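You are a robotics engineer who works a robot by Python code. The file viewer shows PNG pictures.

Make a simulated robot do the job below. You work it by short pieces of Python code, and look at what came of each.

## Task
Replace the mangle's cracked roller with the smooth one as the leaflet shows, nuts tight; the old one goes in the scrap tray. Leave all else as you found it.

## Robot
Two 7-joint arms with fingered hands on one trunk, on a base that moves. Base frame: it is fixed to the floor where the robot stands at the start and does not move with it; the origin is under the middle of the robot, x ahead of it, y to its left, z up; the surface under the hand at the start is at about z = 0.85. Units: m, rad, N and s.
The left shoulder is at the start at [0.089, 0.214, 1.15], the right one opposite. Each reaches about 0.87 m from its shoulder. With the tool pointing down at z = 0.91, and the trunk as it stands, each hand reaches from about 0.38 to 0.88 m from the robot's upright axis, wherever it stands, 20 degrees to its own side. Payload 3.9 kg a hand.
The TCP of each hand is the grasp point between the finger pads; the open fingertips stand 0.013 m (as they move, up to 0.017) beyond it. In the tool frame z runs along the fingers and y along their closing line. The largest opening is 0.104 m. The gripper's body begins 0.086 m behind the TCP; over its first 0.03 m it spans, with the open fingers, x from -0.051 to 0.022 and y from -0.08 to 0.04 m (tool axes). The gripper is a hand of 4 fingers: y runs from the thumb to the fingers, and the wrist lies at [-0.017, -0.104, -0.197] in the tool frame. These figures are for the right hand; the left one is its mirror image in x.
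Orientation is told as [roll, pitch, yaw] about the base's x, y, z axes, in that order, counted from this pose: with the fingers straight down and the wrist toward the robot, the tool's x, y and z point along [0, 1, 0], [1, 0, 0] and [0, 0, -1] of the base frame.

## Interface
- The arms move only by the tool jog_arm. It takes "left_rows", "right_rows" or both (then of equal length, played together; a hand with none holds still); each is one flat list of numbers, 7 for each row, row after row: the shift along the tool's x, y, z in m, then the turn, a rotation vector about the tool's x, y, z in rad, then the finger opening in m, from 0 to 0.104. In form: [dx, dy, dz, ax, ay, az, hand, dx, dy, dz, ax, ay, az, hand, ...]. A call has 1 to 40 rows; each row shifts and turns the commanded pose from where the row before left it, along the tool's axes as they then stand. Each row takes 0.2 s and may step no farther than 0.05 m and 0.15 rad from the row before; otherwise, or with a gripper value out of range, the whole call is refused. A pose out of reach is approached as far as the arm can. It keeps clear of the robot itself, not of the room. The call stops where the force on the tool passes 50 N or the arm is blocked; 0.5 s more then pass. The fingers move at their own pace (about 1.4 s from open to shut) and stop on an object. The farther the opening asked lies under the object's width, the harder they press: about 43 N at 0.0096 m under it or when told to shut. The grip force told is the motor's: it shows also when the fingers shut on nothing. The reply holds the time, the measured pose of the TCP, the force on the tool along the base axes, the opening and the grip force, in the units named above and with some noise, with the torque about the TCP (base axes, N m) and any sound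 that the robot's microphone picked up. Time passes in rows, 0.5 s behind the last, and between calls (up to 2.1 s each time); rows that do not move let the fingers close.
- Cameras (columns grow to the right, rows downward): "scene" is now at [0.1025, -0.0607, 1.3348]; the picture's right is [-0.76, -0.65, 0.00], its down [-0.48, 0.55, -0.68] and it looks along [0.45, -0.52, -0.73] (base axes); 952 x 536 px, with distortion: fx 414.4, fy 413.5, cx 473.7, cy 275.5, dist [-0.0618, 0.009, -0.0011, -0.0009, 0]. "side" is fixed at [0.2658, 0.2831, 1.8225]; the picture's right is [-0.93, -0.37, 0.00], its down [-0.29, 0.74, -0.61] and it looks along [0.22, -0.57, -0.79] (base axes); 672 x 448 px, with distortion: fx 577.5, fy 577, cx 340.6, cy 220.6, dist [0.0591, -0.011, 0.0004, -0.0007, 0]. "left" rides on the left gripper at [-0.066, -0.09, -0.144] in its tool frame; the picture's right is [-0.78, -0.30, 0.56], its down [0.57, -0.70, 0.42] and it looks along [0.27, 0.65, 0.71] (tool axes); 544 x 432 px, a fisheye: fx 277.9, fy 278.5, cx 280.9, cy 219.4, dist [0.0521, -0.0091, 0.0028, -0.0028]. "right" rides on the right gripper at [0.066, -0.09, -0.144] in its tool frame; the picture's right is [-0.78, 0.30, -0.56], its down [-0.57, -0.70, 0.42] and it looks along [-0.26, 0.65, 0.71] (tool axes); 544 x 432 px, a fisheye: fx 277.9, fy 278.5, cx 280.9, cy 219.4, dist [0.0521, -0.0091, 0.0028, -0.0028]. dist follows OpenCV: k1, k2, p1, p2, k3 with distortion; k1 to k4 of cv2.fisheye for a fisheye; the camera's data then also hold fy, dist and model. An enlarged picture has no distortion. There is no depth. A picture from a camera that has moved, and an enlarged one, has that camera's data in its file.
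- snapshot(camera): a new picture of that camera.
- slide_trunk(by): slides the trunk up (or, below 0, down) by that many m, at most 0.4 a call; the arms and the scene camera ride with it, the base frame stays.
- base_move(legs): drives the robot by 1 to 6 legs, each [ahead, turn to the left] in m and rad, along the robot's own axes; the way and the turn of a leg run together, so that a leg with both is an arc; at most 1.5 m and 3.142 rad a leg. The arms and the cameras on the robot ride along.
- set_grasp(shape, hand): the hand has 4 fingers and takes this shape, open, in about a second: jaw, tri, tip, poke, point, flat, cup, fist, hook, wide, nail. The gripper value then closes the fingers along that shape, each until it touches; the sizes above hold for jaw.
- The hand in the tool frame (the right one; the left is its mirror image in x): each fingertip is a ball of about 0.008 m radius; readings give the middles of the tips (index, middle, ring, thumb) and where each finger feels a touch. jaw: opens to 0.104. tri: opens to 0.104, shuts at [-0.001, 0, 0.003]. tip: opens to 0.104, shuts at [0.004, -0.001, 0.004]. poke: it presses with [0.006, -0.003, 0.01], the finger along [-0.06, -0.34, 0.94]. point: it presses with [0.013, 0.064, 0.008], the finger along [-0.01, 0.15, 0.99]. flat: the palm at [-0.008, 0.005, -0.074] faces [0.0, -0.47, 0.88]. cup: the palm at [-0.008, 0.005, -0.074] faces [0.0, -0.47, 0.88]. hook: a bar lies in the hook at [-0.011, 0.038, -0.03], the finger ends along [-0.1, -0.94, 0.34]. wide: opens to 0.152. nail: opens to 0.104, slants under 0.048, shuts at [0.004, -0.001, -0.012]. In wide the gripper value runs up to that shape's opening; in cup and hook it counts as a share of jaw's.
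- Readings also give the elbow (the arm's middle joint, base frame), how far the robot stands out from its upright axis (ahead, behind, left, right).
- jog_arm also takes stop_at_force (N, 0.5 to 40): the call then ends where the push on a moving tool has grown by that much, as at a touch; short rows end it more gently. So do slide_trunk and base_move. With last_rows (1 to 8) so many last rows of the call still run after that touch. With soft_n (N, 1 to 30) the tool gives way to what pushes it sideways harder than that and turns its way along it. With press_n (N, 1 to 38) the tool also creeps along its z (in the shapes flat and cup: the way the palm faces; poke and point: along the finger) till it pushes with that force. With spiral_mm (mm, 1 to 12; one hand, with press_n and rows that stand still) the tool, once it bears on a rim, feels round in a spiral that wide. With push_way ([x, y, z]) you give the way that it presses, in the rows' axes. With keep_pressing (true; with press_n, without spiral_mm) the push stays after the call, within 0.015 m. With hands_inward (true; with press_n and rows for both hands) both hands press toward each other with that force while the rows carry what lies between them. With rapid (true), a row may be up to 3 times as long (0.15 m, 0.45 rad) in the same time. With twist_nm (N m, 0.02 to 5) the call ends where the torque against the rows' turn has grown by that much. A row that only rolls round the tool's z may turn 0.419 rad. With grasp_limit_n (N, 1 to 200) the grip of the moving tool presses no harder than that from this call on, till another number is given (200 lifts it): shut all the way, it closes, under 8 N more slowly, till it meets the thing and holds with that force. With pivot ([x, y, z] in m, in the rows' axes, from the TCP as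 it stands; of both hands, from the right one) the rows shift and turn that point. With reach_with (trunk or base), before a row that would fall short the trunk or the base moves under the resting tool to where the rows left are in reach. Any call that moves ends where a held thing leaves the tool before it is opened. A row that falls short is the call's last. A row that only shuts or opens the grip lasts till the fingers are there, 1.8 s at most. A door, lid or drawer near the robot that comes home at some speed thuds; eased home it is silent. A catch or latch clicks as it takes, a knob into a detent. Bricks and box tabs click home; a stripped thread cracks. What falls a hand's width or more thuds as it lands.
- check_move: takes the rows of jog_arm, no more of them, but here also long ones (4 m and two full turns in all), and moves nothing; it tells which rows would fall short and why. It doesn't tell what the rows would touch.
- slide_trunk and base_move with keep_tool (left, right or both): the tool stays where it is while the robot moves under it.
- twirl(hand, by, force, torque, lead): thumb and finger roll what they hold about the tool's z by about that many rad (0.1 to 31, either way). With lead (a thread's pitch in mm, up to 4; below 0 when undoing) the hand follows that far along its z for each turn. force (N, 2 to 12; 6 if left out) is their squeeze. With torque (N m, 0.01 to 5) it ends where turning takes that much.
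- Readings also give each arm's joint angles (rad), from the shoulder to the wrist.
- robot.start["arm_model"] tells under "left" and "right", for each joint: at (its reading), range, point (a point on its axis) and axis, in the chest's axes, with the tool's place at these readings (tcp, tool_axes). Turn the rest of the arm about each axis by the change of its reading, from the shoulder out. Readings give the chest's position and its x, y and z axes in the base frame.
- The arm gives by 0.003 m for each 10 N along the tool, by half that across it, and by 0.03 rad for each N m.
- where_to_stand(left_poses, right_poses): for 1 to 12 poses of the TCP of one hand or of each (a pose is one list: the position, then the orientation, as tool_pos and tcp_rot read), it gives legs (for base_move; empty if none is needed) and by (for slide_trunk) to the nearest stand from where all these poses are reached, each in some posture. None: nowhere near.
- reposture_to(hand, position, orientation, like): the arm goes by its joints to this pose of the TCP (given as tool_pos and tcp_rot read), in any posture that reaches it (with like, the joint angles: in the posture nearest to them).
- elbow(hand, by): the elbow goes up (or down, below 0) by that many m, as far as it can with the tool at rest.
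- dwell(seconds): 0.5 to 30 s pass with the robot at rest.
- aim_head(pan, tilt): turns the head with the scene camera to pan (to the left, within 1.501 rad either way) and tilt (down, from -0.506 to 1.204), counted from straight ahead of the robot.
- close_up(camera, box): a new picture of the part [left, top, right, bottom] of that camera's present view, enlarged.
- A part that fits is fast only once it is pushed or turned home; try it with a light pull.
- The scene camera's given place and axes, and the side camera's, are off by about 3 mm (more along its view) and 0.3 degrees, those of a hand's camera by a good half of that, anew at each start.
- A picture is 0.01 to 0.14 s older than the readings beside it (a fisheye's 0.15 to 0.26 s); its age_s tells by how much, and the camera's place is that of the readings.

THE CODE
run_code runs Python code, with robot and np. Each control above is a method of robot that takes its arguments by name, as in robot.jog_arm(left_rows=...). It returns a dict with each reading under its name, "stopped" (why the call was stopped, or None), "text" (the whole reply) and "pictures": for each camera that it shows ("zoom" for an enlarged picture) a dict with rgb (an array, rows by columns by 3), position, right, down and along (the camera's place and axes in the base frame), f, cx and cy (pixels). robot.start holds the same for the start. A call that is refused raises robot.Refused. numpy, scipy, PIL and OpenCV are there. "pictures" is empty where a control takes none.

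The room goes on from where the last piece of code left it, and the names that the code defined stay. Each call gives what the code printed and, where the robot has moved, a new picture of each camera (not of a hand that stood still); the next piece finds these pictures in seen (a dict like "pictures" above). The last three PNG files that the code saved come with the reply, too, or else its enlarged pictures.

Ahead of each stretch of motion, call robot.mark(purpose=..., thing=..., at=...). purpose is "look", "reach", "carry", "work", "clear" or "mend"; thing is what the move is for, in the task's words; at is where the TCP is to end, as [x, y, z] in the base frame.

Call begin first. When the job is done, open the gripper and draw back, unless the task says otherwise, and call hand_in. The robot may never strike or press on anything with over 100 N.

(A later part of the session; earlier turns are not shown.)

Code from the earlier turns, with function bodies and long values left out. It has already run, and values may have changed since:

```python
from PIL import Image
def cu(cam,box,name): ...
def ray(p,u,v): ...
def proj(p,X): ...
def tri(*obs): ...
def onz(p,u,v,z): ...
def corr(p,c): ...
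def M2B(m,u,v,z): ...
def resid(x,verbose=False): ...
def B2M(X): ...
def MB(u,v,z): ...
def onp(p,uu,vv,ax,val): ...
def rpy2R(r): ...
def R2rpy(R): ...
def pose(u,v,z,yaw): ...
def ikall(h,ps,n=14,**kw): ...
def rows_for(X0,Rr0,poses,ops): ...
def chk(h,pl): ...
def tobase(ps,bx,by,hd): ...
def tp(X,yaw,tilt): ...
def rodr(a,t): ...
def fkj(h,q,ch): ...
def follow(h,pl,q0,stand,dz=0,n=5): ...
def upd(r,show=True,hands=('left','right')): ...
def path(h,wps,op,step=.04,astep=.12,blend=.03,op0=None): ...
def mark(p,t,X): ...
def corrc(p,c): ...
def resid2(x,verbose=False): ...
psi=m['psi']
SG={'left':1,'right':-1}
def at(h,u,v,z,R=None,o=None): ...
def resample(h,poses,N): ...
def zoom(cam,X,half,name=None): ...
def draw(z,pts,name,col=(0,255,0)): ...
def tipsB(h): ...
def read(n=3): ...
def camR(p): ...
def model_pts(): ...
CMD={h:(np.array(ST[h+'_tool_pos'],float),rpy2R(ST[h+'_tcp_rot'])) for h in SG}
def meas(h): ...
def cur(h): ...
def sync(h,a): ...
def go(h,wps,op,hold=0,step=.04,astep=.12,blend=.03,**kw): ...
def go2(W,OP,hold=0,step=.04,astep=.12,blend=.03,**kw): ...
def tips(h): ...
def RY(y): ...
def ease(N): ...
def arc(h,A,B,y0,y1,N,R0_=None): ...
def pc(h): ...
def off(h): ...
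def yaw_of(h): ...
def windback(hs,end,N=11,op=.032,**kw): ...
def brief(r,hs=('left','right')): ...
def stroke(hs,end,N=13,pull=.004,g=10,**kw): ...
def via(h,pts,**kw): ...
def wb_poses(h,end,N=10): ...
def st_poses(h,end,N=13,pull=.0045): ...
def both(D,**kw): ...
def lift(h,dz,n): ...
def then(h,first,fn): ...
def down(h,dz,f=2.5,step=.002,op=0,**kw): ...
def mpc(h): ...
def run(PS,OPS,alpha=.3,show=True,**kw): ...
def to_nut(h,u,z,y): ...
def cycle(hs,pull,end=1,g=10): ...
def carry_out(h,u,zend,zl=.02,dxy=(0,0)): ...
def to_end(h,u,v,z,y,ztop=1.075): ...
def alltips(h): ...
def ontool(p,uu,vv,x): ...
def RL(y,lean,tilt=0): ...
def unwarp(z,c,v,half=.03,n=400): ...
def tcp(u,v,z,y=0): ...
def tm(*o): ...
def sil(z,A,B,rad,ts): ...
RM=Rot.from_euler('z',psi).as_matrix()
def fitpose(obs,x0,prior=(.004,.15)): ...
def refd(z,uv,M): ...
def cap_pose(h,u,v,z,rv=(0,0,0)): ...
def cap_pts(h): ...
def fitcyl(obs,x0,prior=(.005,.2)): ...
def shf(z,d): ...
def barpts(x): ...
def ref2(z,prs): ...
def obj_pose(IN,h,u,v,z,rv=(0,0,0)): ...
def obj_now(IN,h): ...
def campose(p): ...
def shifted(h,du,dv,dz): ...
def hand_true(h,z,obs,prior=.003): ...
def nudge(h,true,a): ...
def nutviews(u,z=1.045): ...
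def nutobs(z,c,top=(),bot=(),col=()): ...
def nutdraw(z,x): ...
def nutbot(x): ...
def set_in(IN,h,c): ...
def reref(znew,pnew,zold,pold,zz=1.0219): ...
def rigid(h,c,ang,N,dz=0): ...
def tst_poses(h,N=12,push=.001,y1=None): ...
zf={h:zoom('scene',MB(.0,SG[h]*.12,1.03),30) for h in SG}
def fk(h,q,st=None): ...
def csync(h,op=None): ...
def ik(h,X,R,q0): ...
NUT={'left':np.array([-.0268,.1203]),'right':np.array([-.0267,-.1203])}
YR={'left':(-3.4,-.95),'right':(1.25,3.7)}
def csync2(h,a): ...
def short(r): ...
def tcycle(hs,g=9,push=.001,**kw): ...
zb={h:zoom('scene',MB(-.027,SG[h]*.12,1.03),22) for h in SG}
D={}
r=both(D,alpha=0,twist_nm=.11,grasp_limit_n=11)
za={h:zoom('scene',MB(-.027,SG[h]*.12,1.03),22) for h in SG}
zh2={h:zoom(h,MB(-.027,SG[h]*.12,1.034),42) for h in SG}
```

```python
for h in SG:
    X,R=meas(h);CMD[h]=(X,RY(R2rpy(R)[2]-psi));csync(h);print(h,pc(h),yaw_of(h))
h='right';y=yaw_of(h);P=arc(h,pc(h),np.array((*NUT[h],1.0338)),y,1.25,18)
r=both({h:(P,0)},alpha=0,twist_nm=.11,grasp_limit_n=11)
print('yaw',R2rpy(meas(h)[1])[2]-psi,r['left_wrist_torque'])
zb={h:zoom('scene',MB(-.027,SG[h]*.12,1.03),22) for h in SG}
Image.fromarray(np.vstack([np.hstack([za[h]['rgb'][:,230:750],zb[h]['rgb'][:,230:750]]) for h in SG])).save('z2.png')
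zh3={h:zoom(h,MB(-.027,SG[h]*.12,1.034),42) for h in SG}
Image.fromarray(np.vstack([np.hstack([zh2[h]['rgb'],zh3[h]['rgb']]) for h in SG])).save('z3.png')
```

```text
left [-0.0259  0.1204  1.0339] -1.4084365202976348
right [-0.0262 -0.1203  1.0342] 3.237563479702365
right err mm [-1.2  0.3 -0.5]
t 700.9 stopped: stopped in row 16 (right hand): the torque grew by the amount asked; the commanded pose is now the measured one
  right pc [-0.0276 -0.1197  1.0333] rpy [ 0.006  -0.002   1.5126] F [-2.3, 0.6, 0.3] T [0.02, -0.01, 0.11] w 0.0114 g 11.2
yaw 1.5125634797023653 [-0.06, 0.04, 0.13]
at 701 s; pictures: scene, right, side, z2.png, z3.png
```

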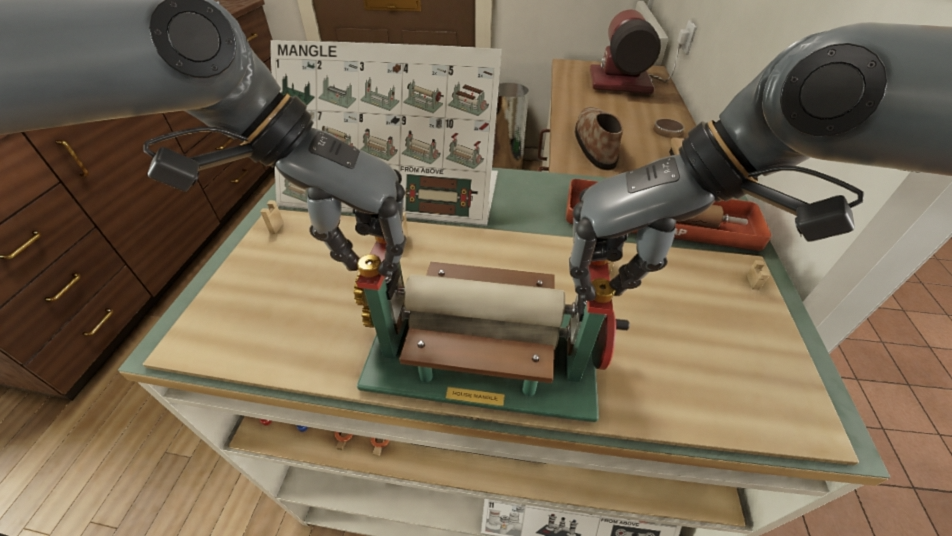

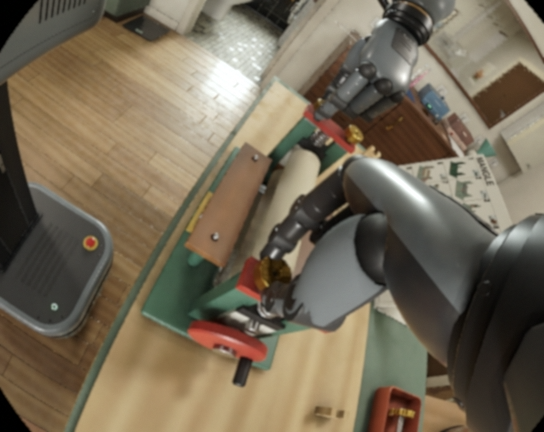

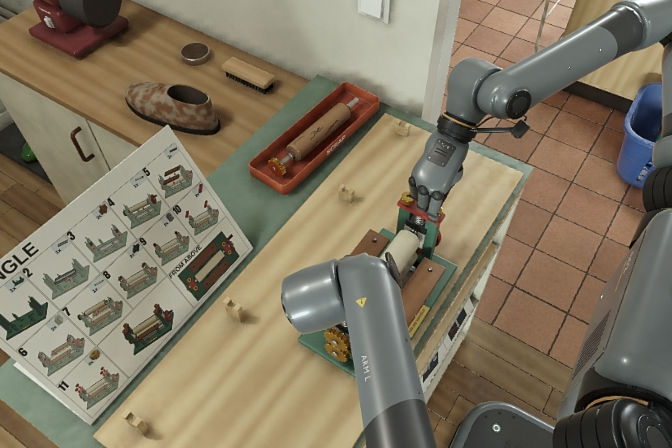

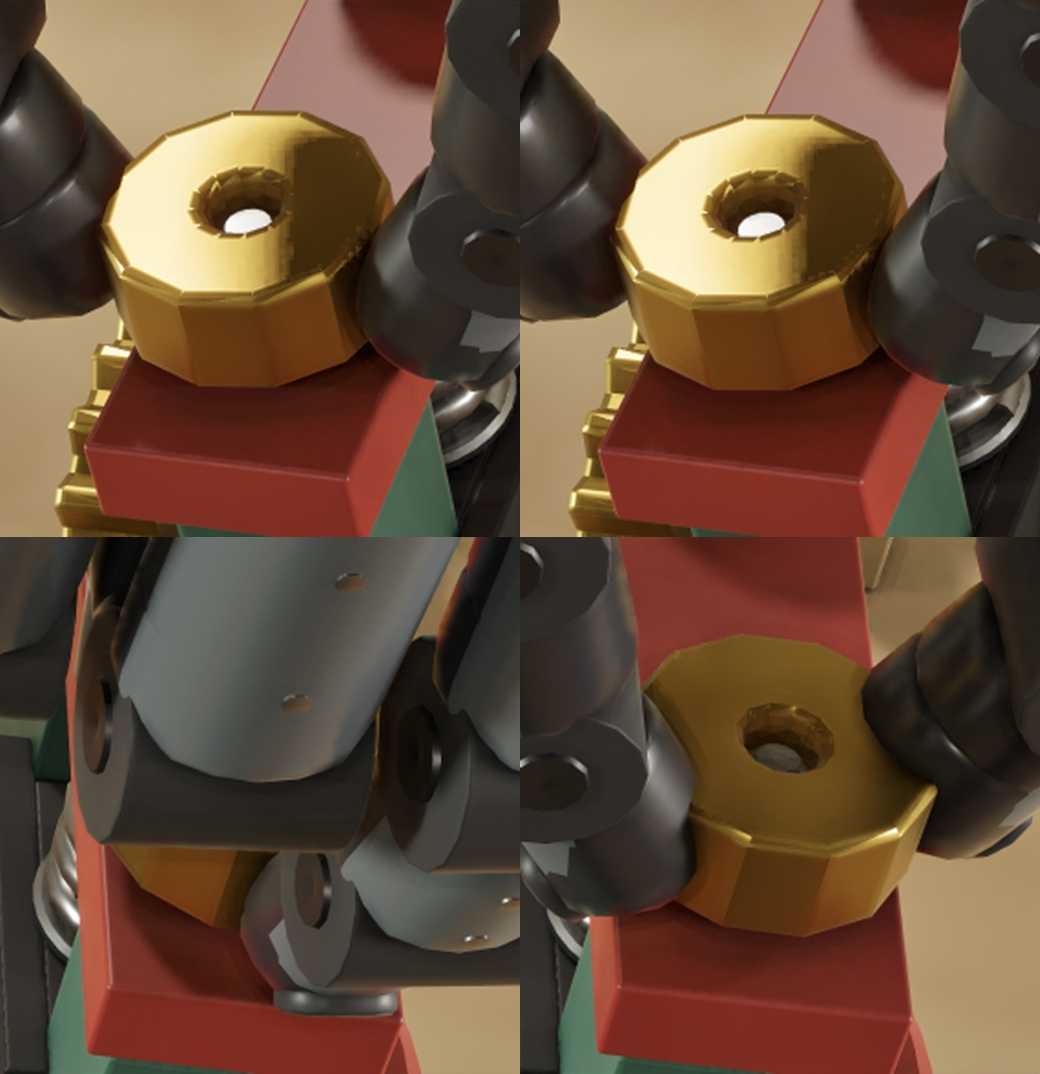

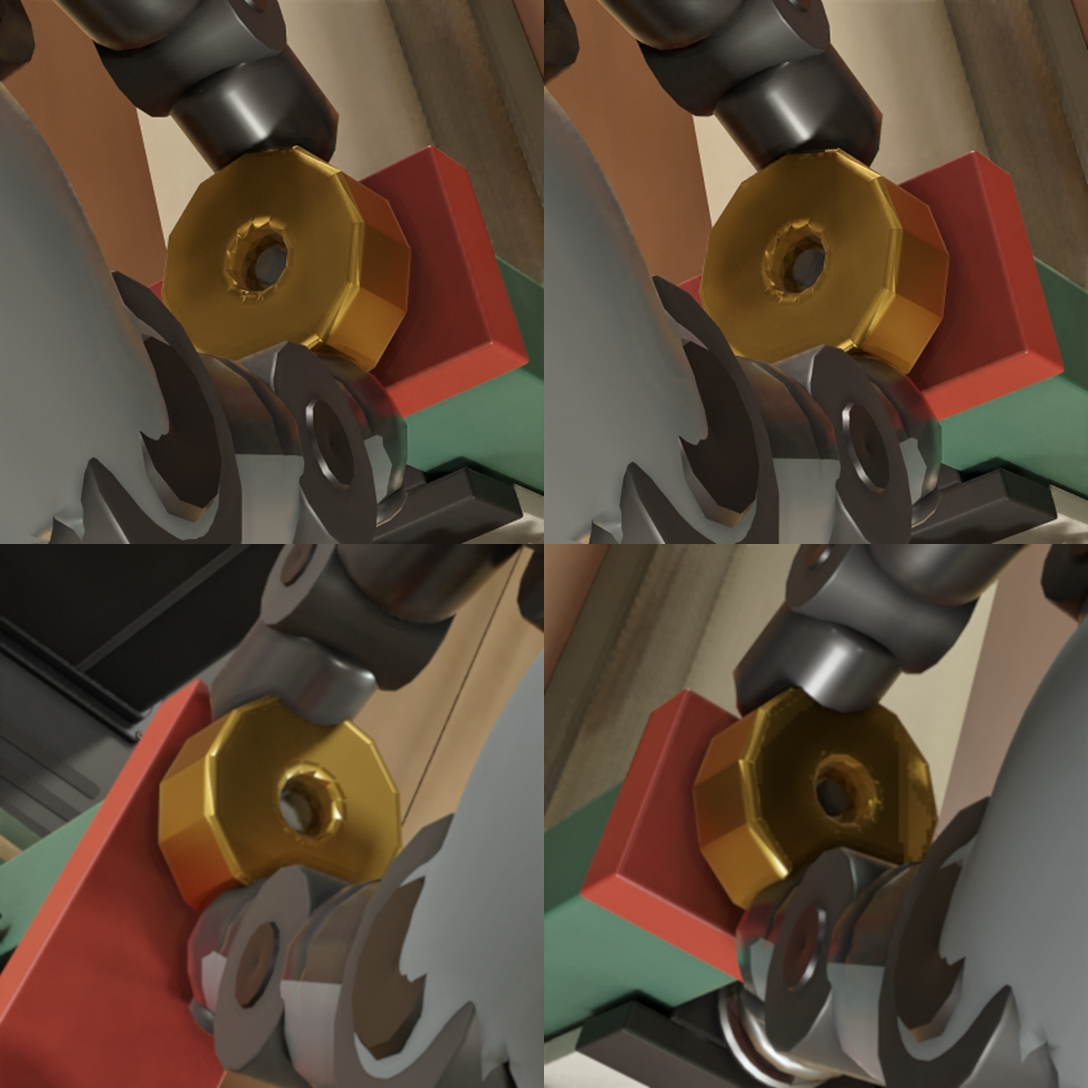

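```python
X,R=meas('right');CMD['right']=(X,RY(R2rpy(R)[2]-psi));csync('right')
D={}
for h in SG:
    y=yaw_of(h);p=pc(h);D[h]=(arc(h,p,p,y,y-.22,5),0)
r=both(D,alpha=0,grasp_limit_n=11)
za={h:zoom('scene',MB(-.027,SG[h]*.12,1.03),22) for h in SG}
Image.fromarray(np.vstack([np.hstack([zb[h]['rgb'][:,230:750],za[h]['rgb'][:,230:750]]) for h in SG])).save('z2.png')
```

```text
left err mm [-0.  -0.1  0.1]
right err mm [-3.8  0.5 -0.4]
t 702.6 stopped: None
  left pc [-0.026   0.1203  1.034 ] rpy [ 0.001   0.004  -1.6264] F [-0.8, 0.1, -0.4] T [-0.02, 0.0, 0.07] w 0.0182 g 10.7
  right pc [-0.0309 -0.1189  1.033 ] rpy [0.012  0.     1.2986] F [-4.2, 3.0, -0.2] T [0.04, 0.03, 0.14] w 0.0124 g 10.8
at 703 s; pictures: scene, right, left, side, z2.png
```

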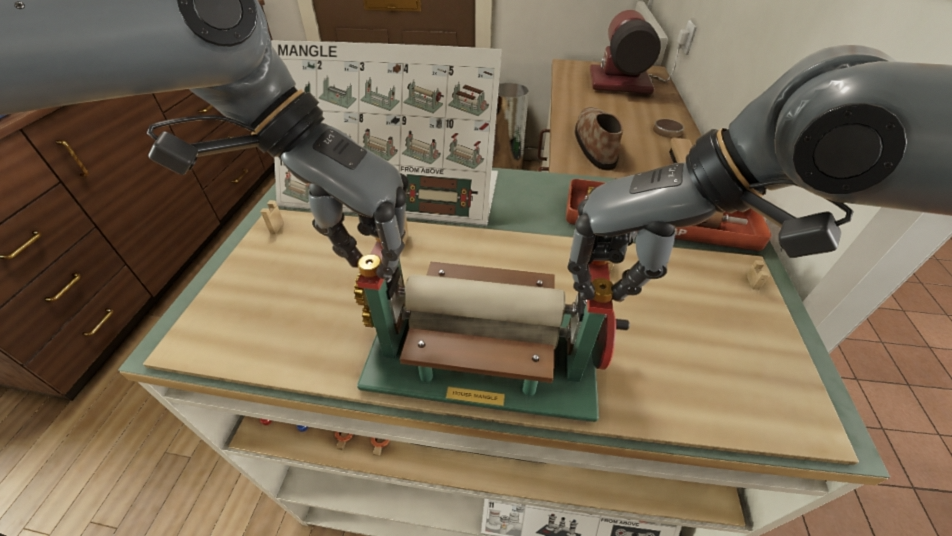

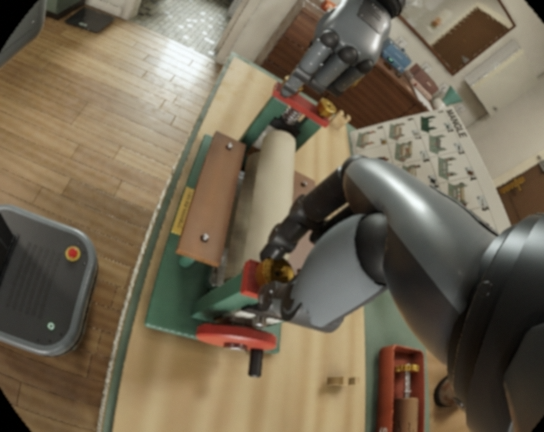

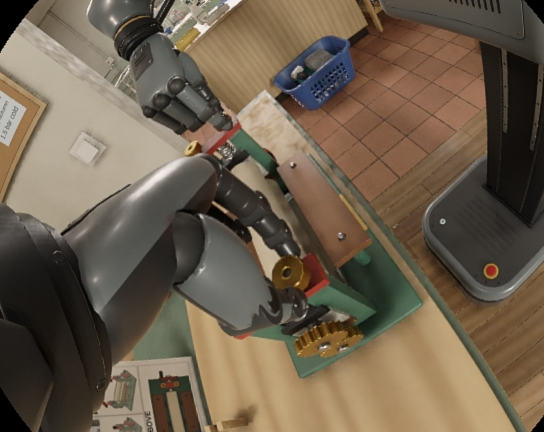

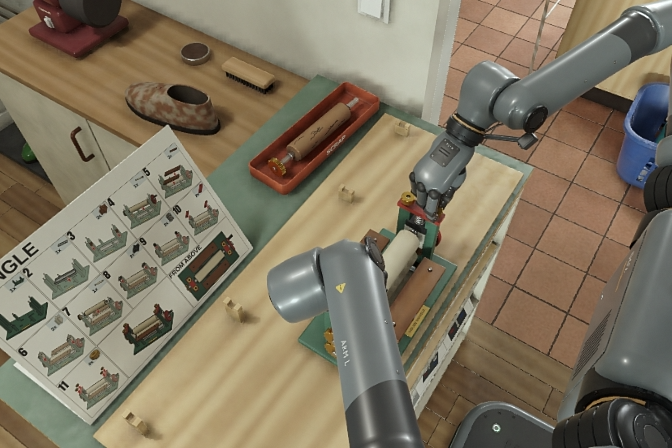

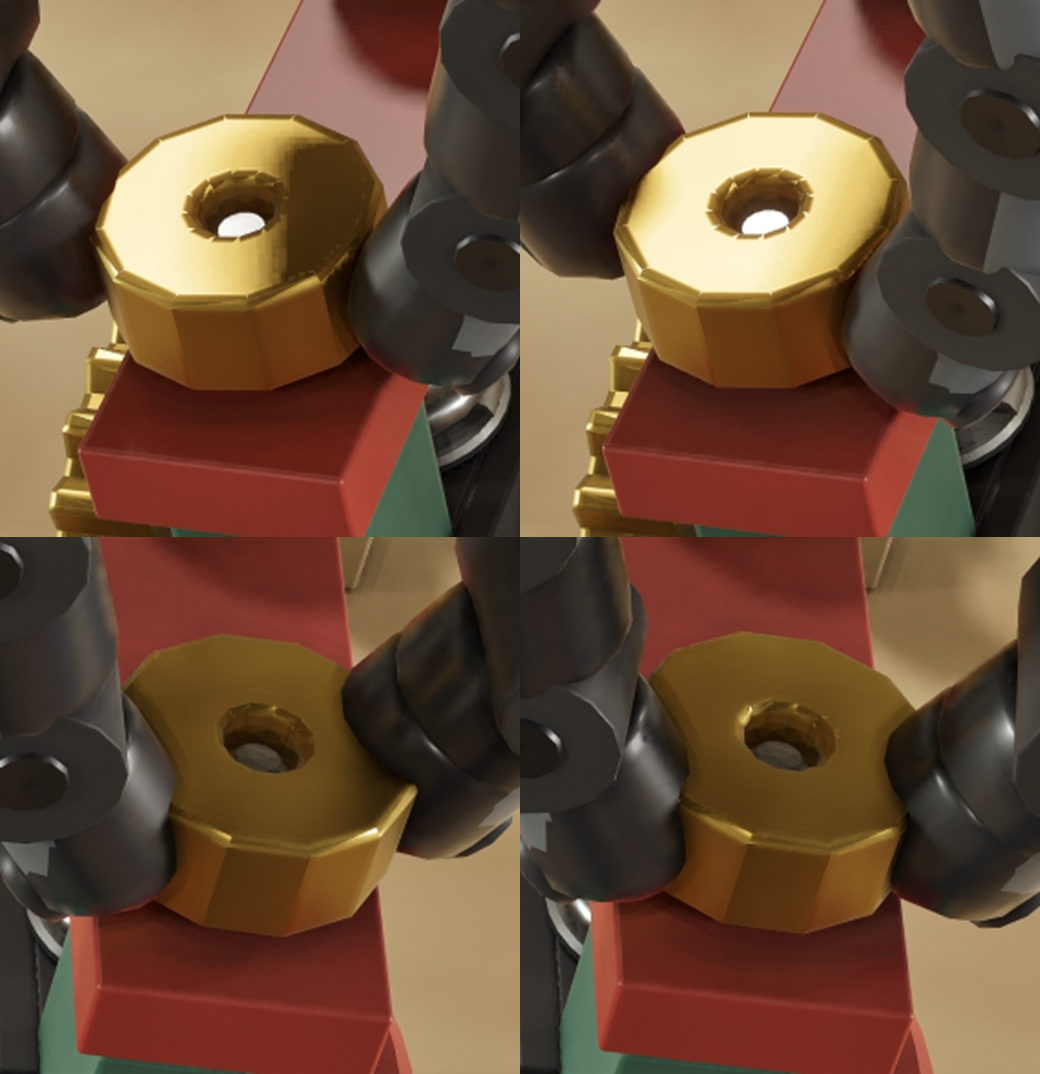

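```python
D={}
for h in SG:
    s=SG[h];P1=[cur(h)]*2+lift(h,.005,1)+lift(h,.018,1)
    P=then(h,P1,lambda:path(h,[at(h,-.022,s*.13,1.085,R=RY(-s*1.55)),at(h,0,s*.27,1.12,R=RY(-s*1.6))],0,step=.03,astep=.1,blend=.03)[0])
    D[h]=(P,[.036]*6+[.05]*(len(P)-6))
ok=[robot.check_move(**{h+'_rows':rows_for(*cur(h),*D[h])})['text'].split('\n')[0] for h in SG];print(ok)
if all(o.startswith('every') for o in ok):
    mark('clear','brass nuts',MB(0,.27,1.12))
    r=both(D,alpha=0)
    z1=zoom('scene',MB(0,0,.97),115,'z1');z2=zoom('side',MB(0,0,.96),85,'z2')
    zo={'left':zoom('right',MB(0,.12,1.0),50),'right':zoom('left',MB(0,-.12,1.0),50)}
    zh={h:zoom(h,MB(0,SG[h]*.12,.99),75) for h in SG}
    Image.fromarray(np.vstack([np.hstack([zo[h]['rgb'] for h in SG]),np.hstack([zh[h]['rgb'] for h in SG])])).save('z3.png')
```

```text
['every row is in reach', 'every row is in reach']
left err mm [-0.4  2.2 -2.7]
right err mm [-1.8  1.7  0.8]
t 708.0 stopped: None
  left pc [-0.0004  0.2722  1.1173] rpy [ 0.      0.     -1.5944] F [-0.1, -0.5, -0.2] T [-0.01, 0.0, 0.0] w 0.049 g 0.0
  right pc [-0.0018 -0.2682  1.1208] rpy [ 0.006  -0.005   1.5986] F [0.3, -0.1, -0.1] T [0.0, -0.03, 0.0] w 0.0478 g 0.2
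at 708 s; pictures: scene, right, left, side, z1.png, z2.png, z3.png
```

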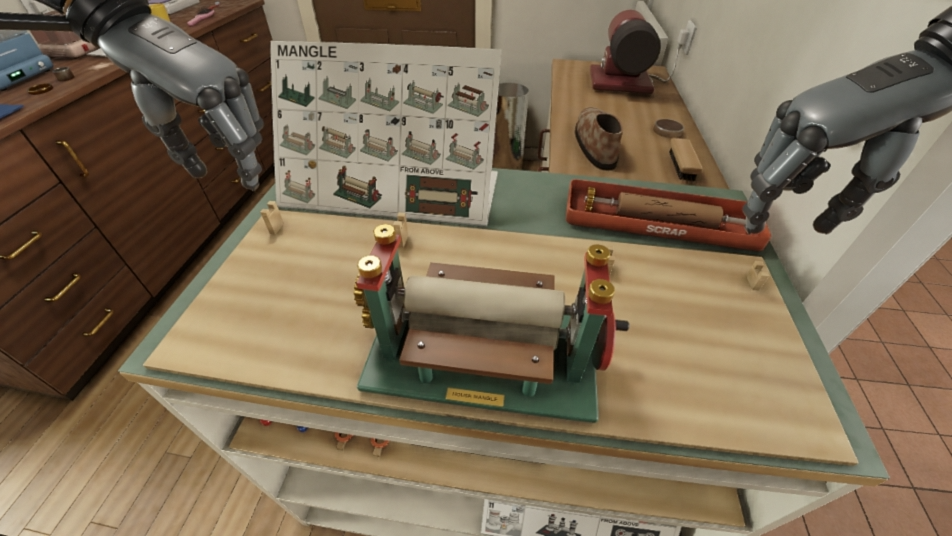

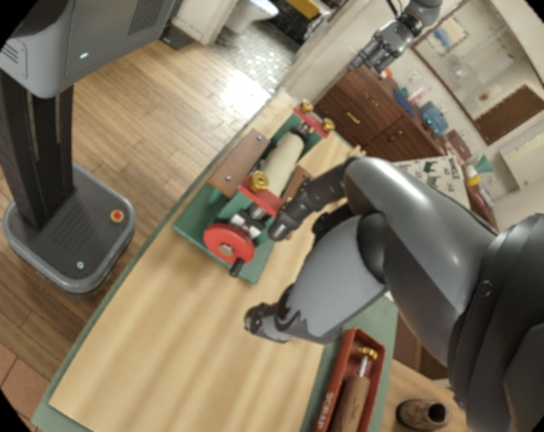

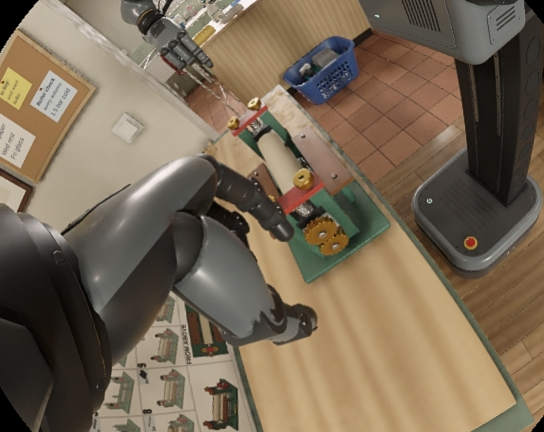

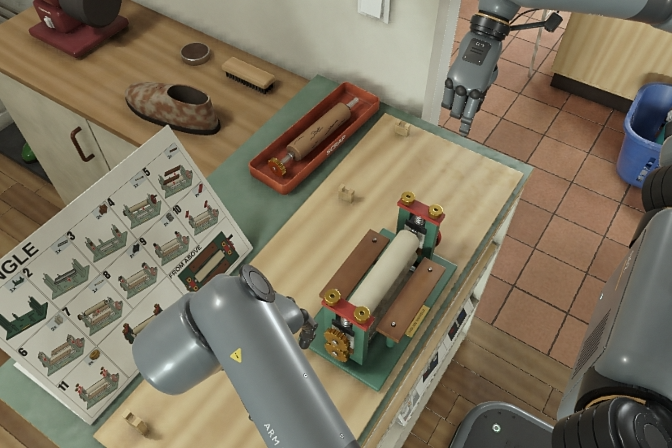

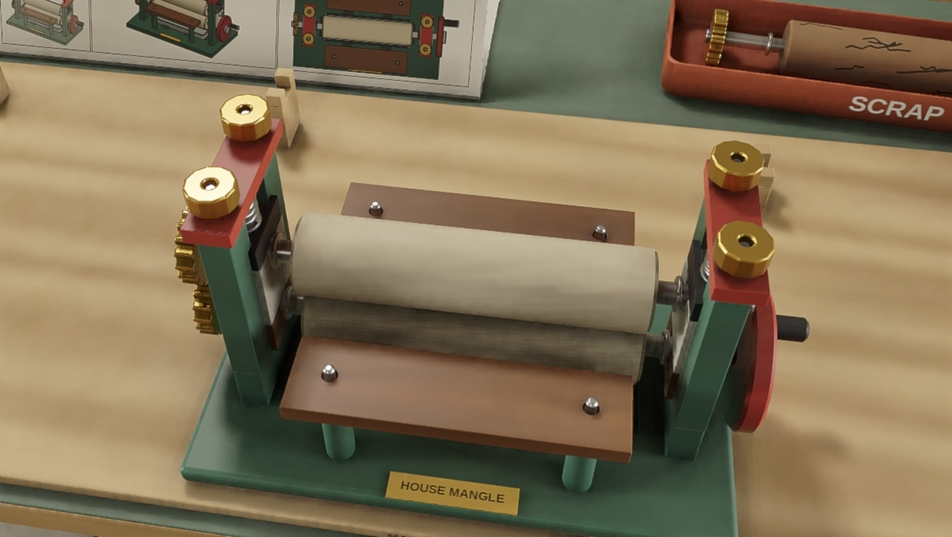

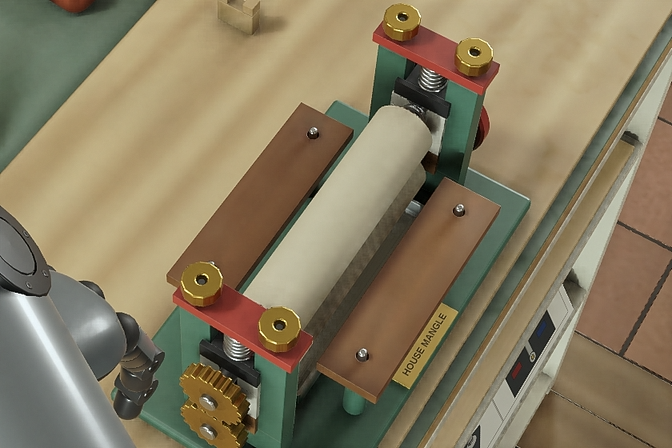

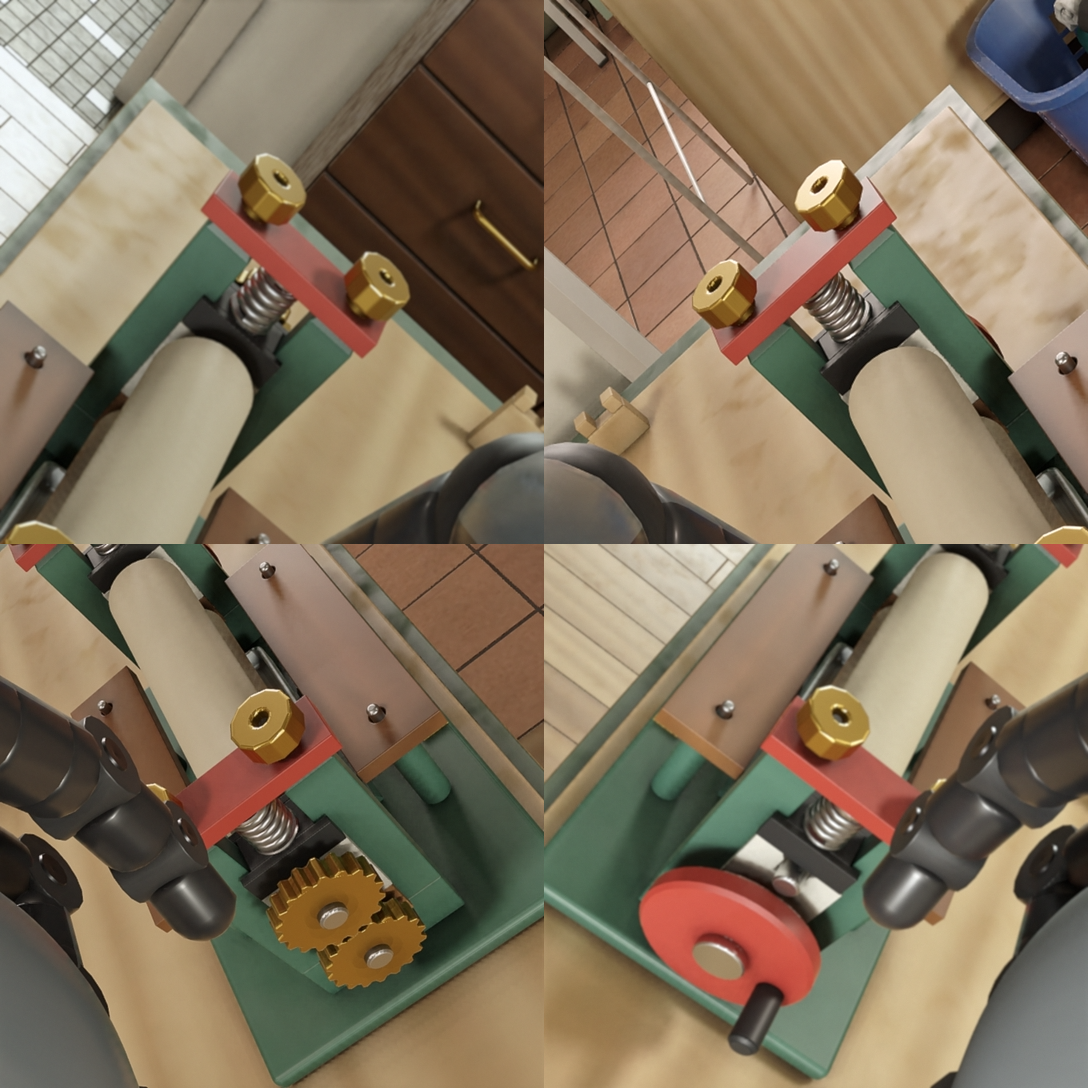

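```python
zg={h:zoom('scene',MB(.0,SG[h]*.12,1.03),30) for h in SG}
Image.fromarray(np.vstack([np.hstack([zf[h]['rgb'][:,220:740],draw(zg[h],[MB(su*.027,SG[h]*.12,1.038) for su in(1,-1)],None)[:,220:740]]) for h in SG])).save('z1.png')
s0=robot.start['pictures']['side']['rgb'];s1=robot.snapshot(camera='side')['pictures']['side']['rgb']
Image.fromarray(np.vstack([s0,s1])).save('z2.png')
z=robot.close_up(camera='scene',box=[265,35,505,230])['pictures']['zoom'];Image.fromarray(z['rgb']).save('z3.png')
```

```text
at 708 s; pictures: z1.png, z2.png, z3.png
```

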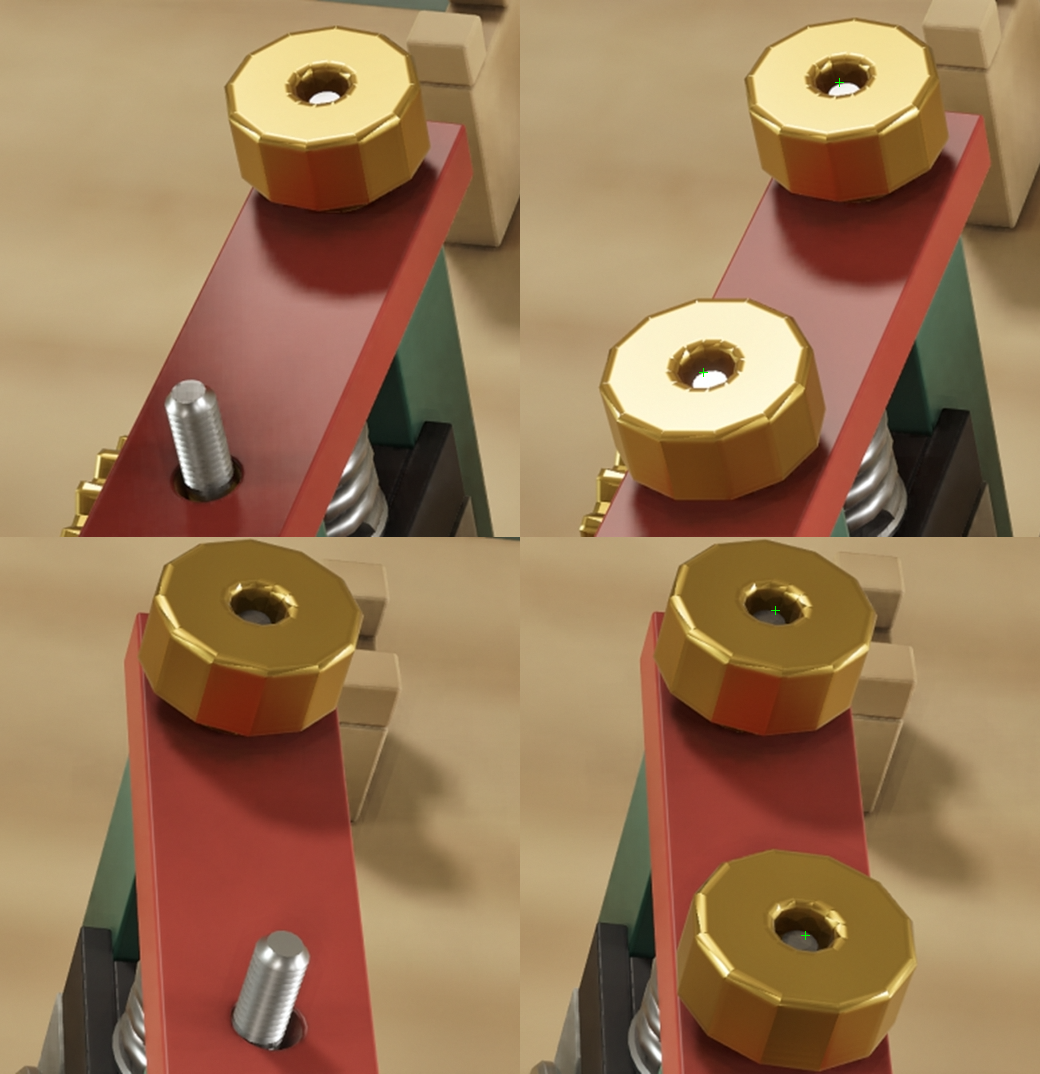

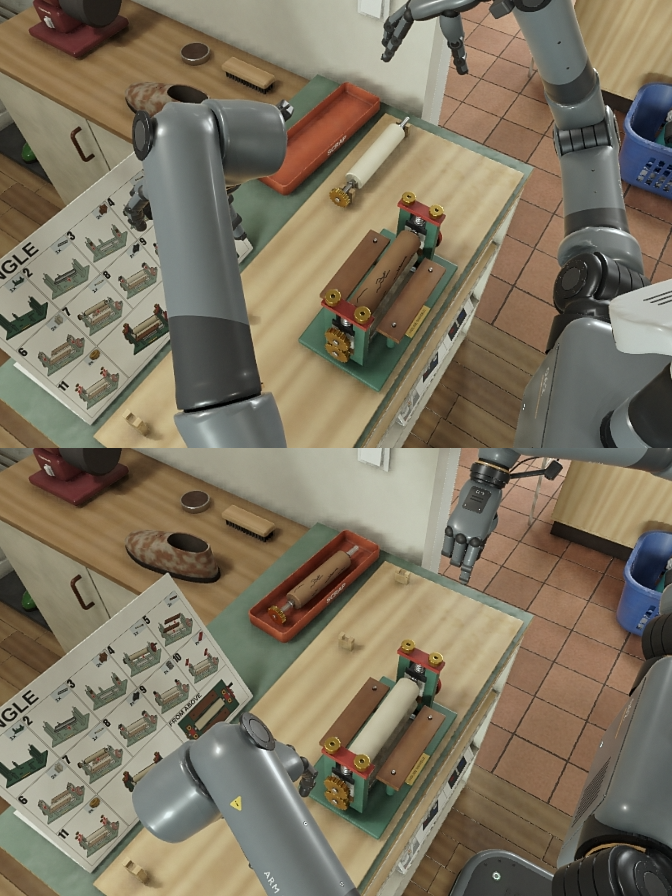

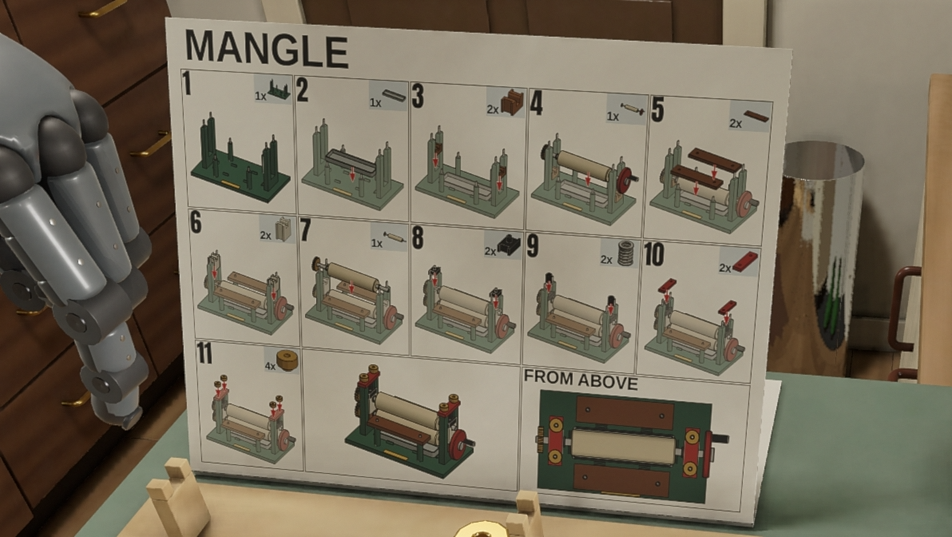

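Request:
hand_in()

```text
Handed in.
```

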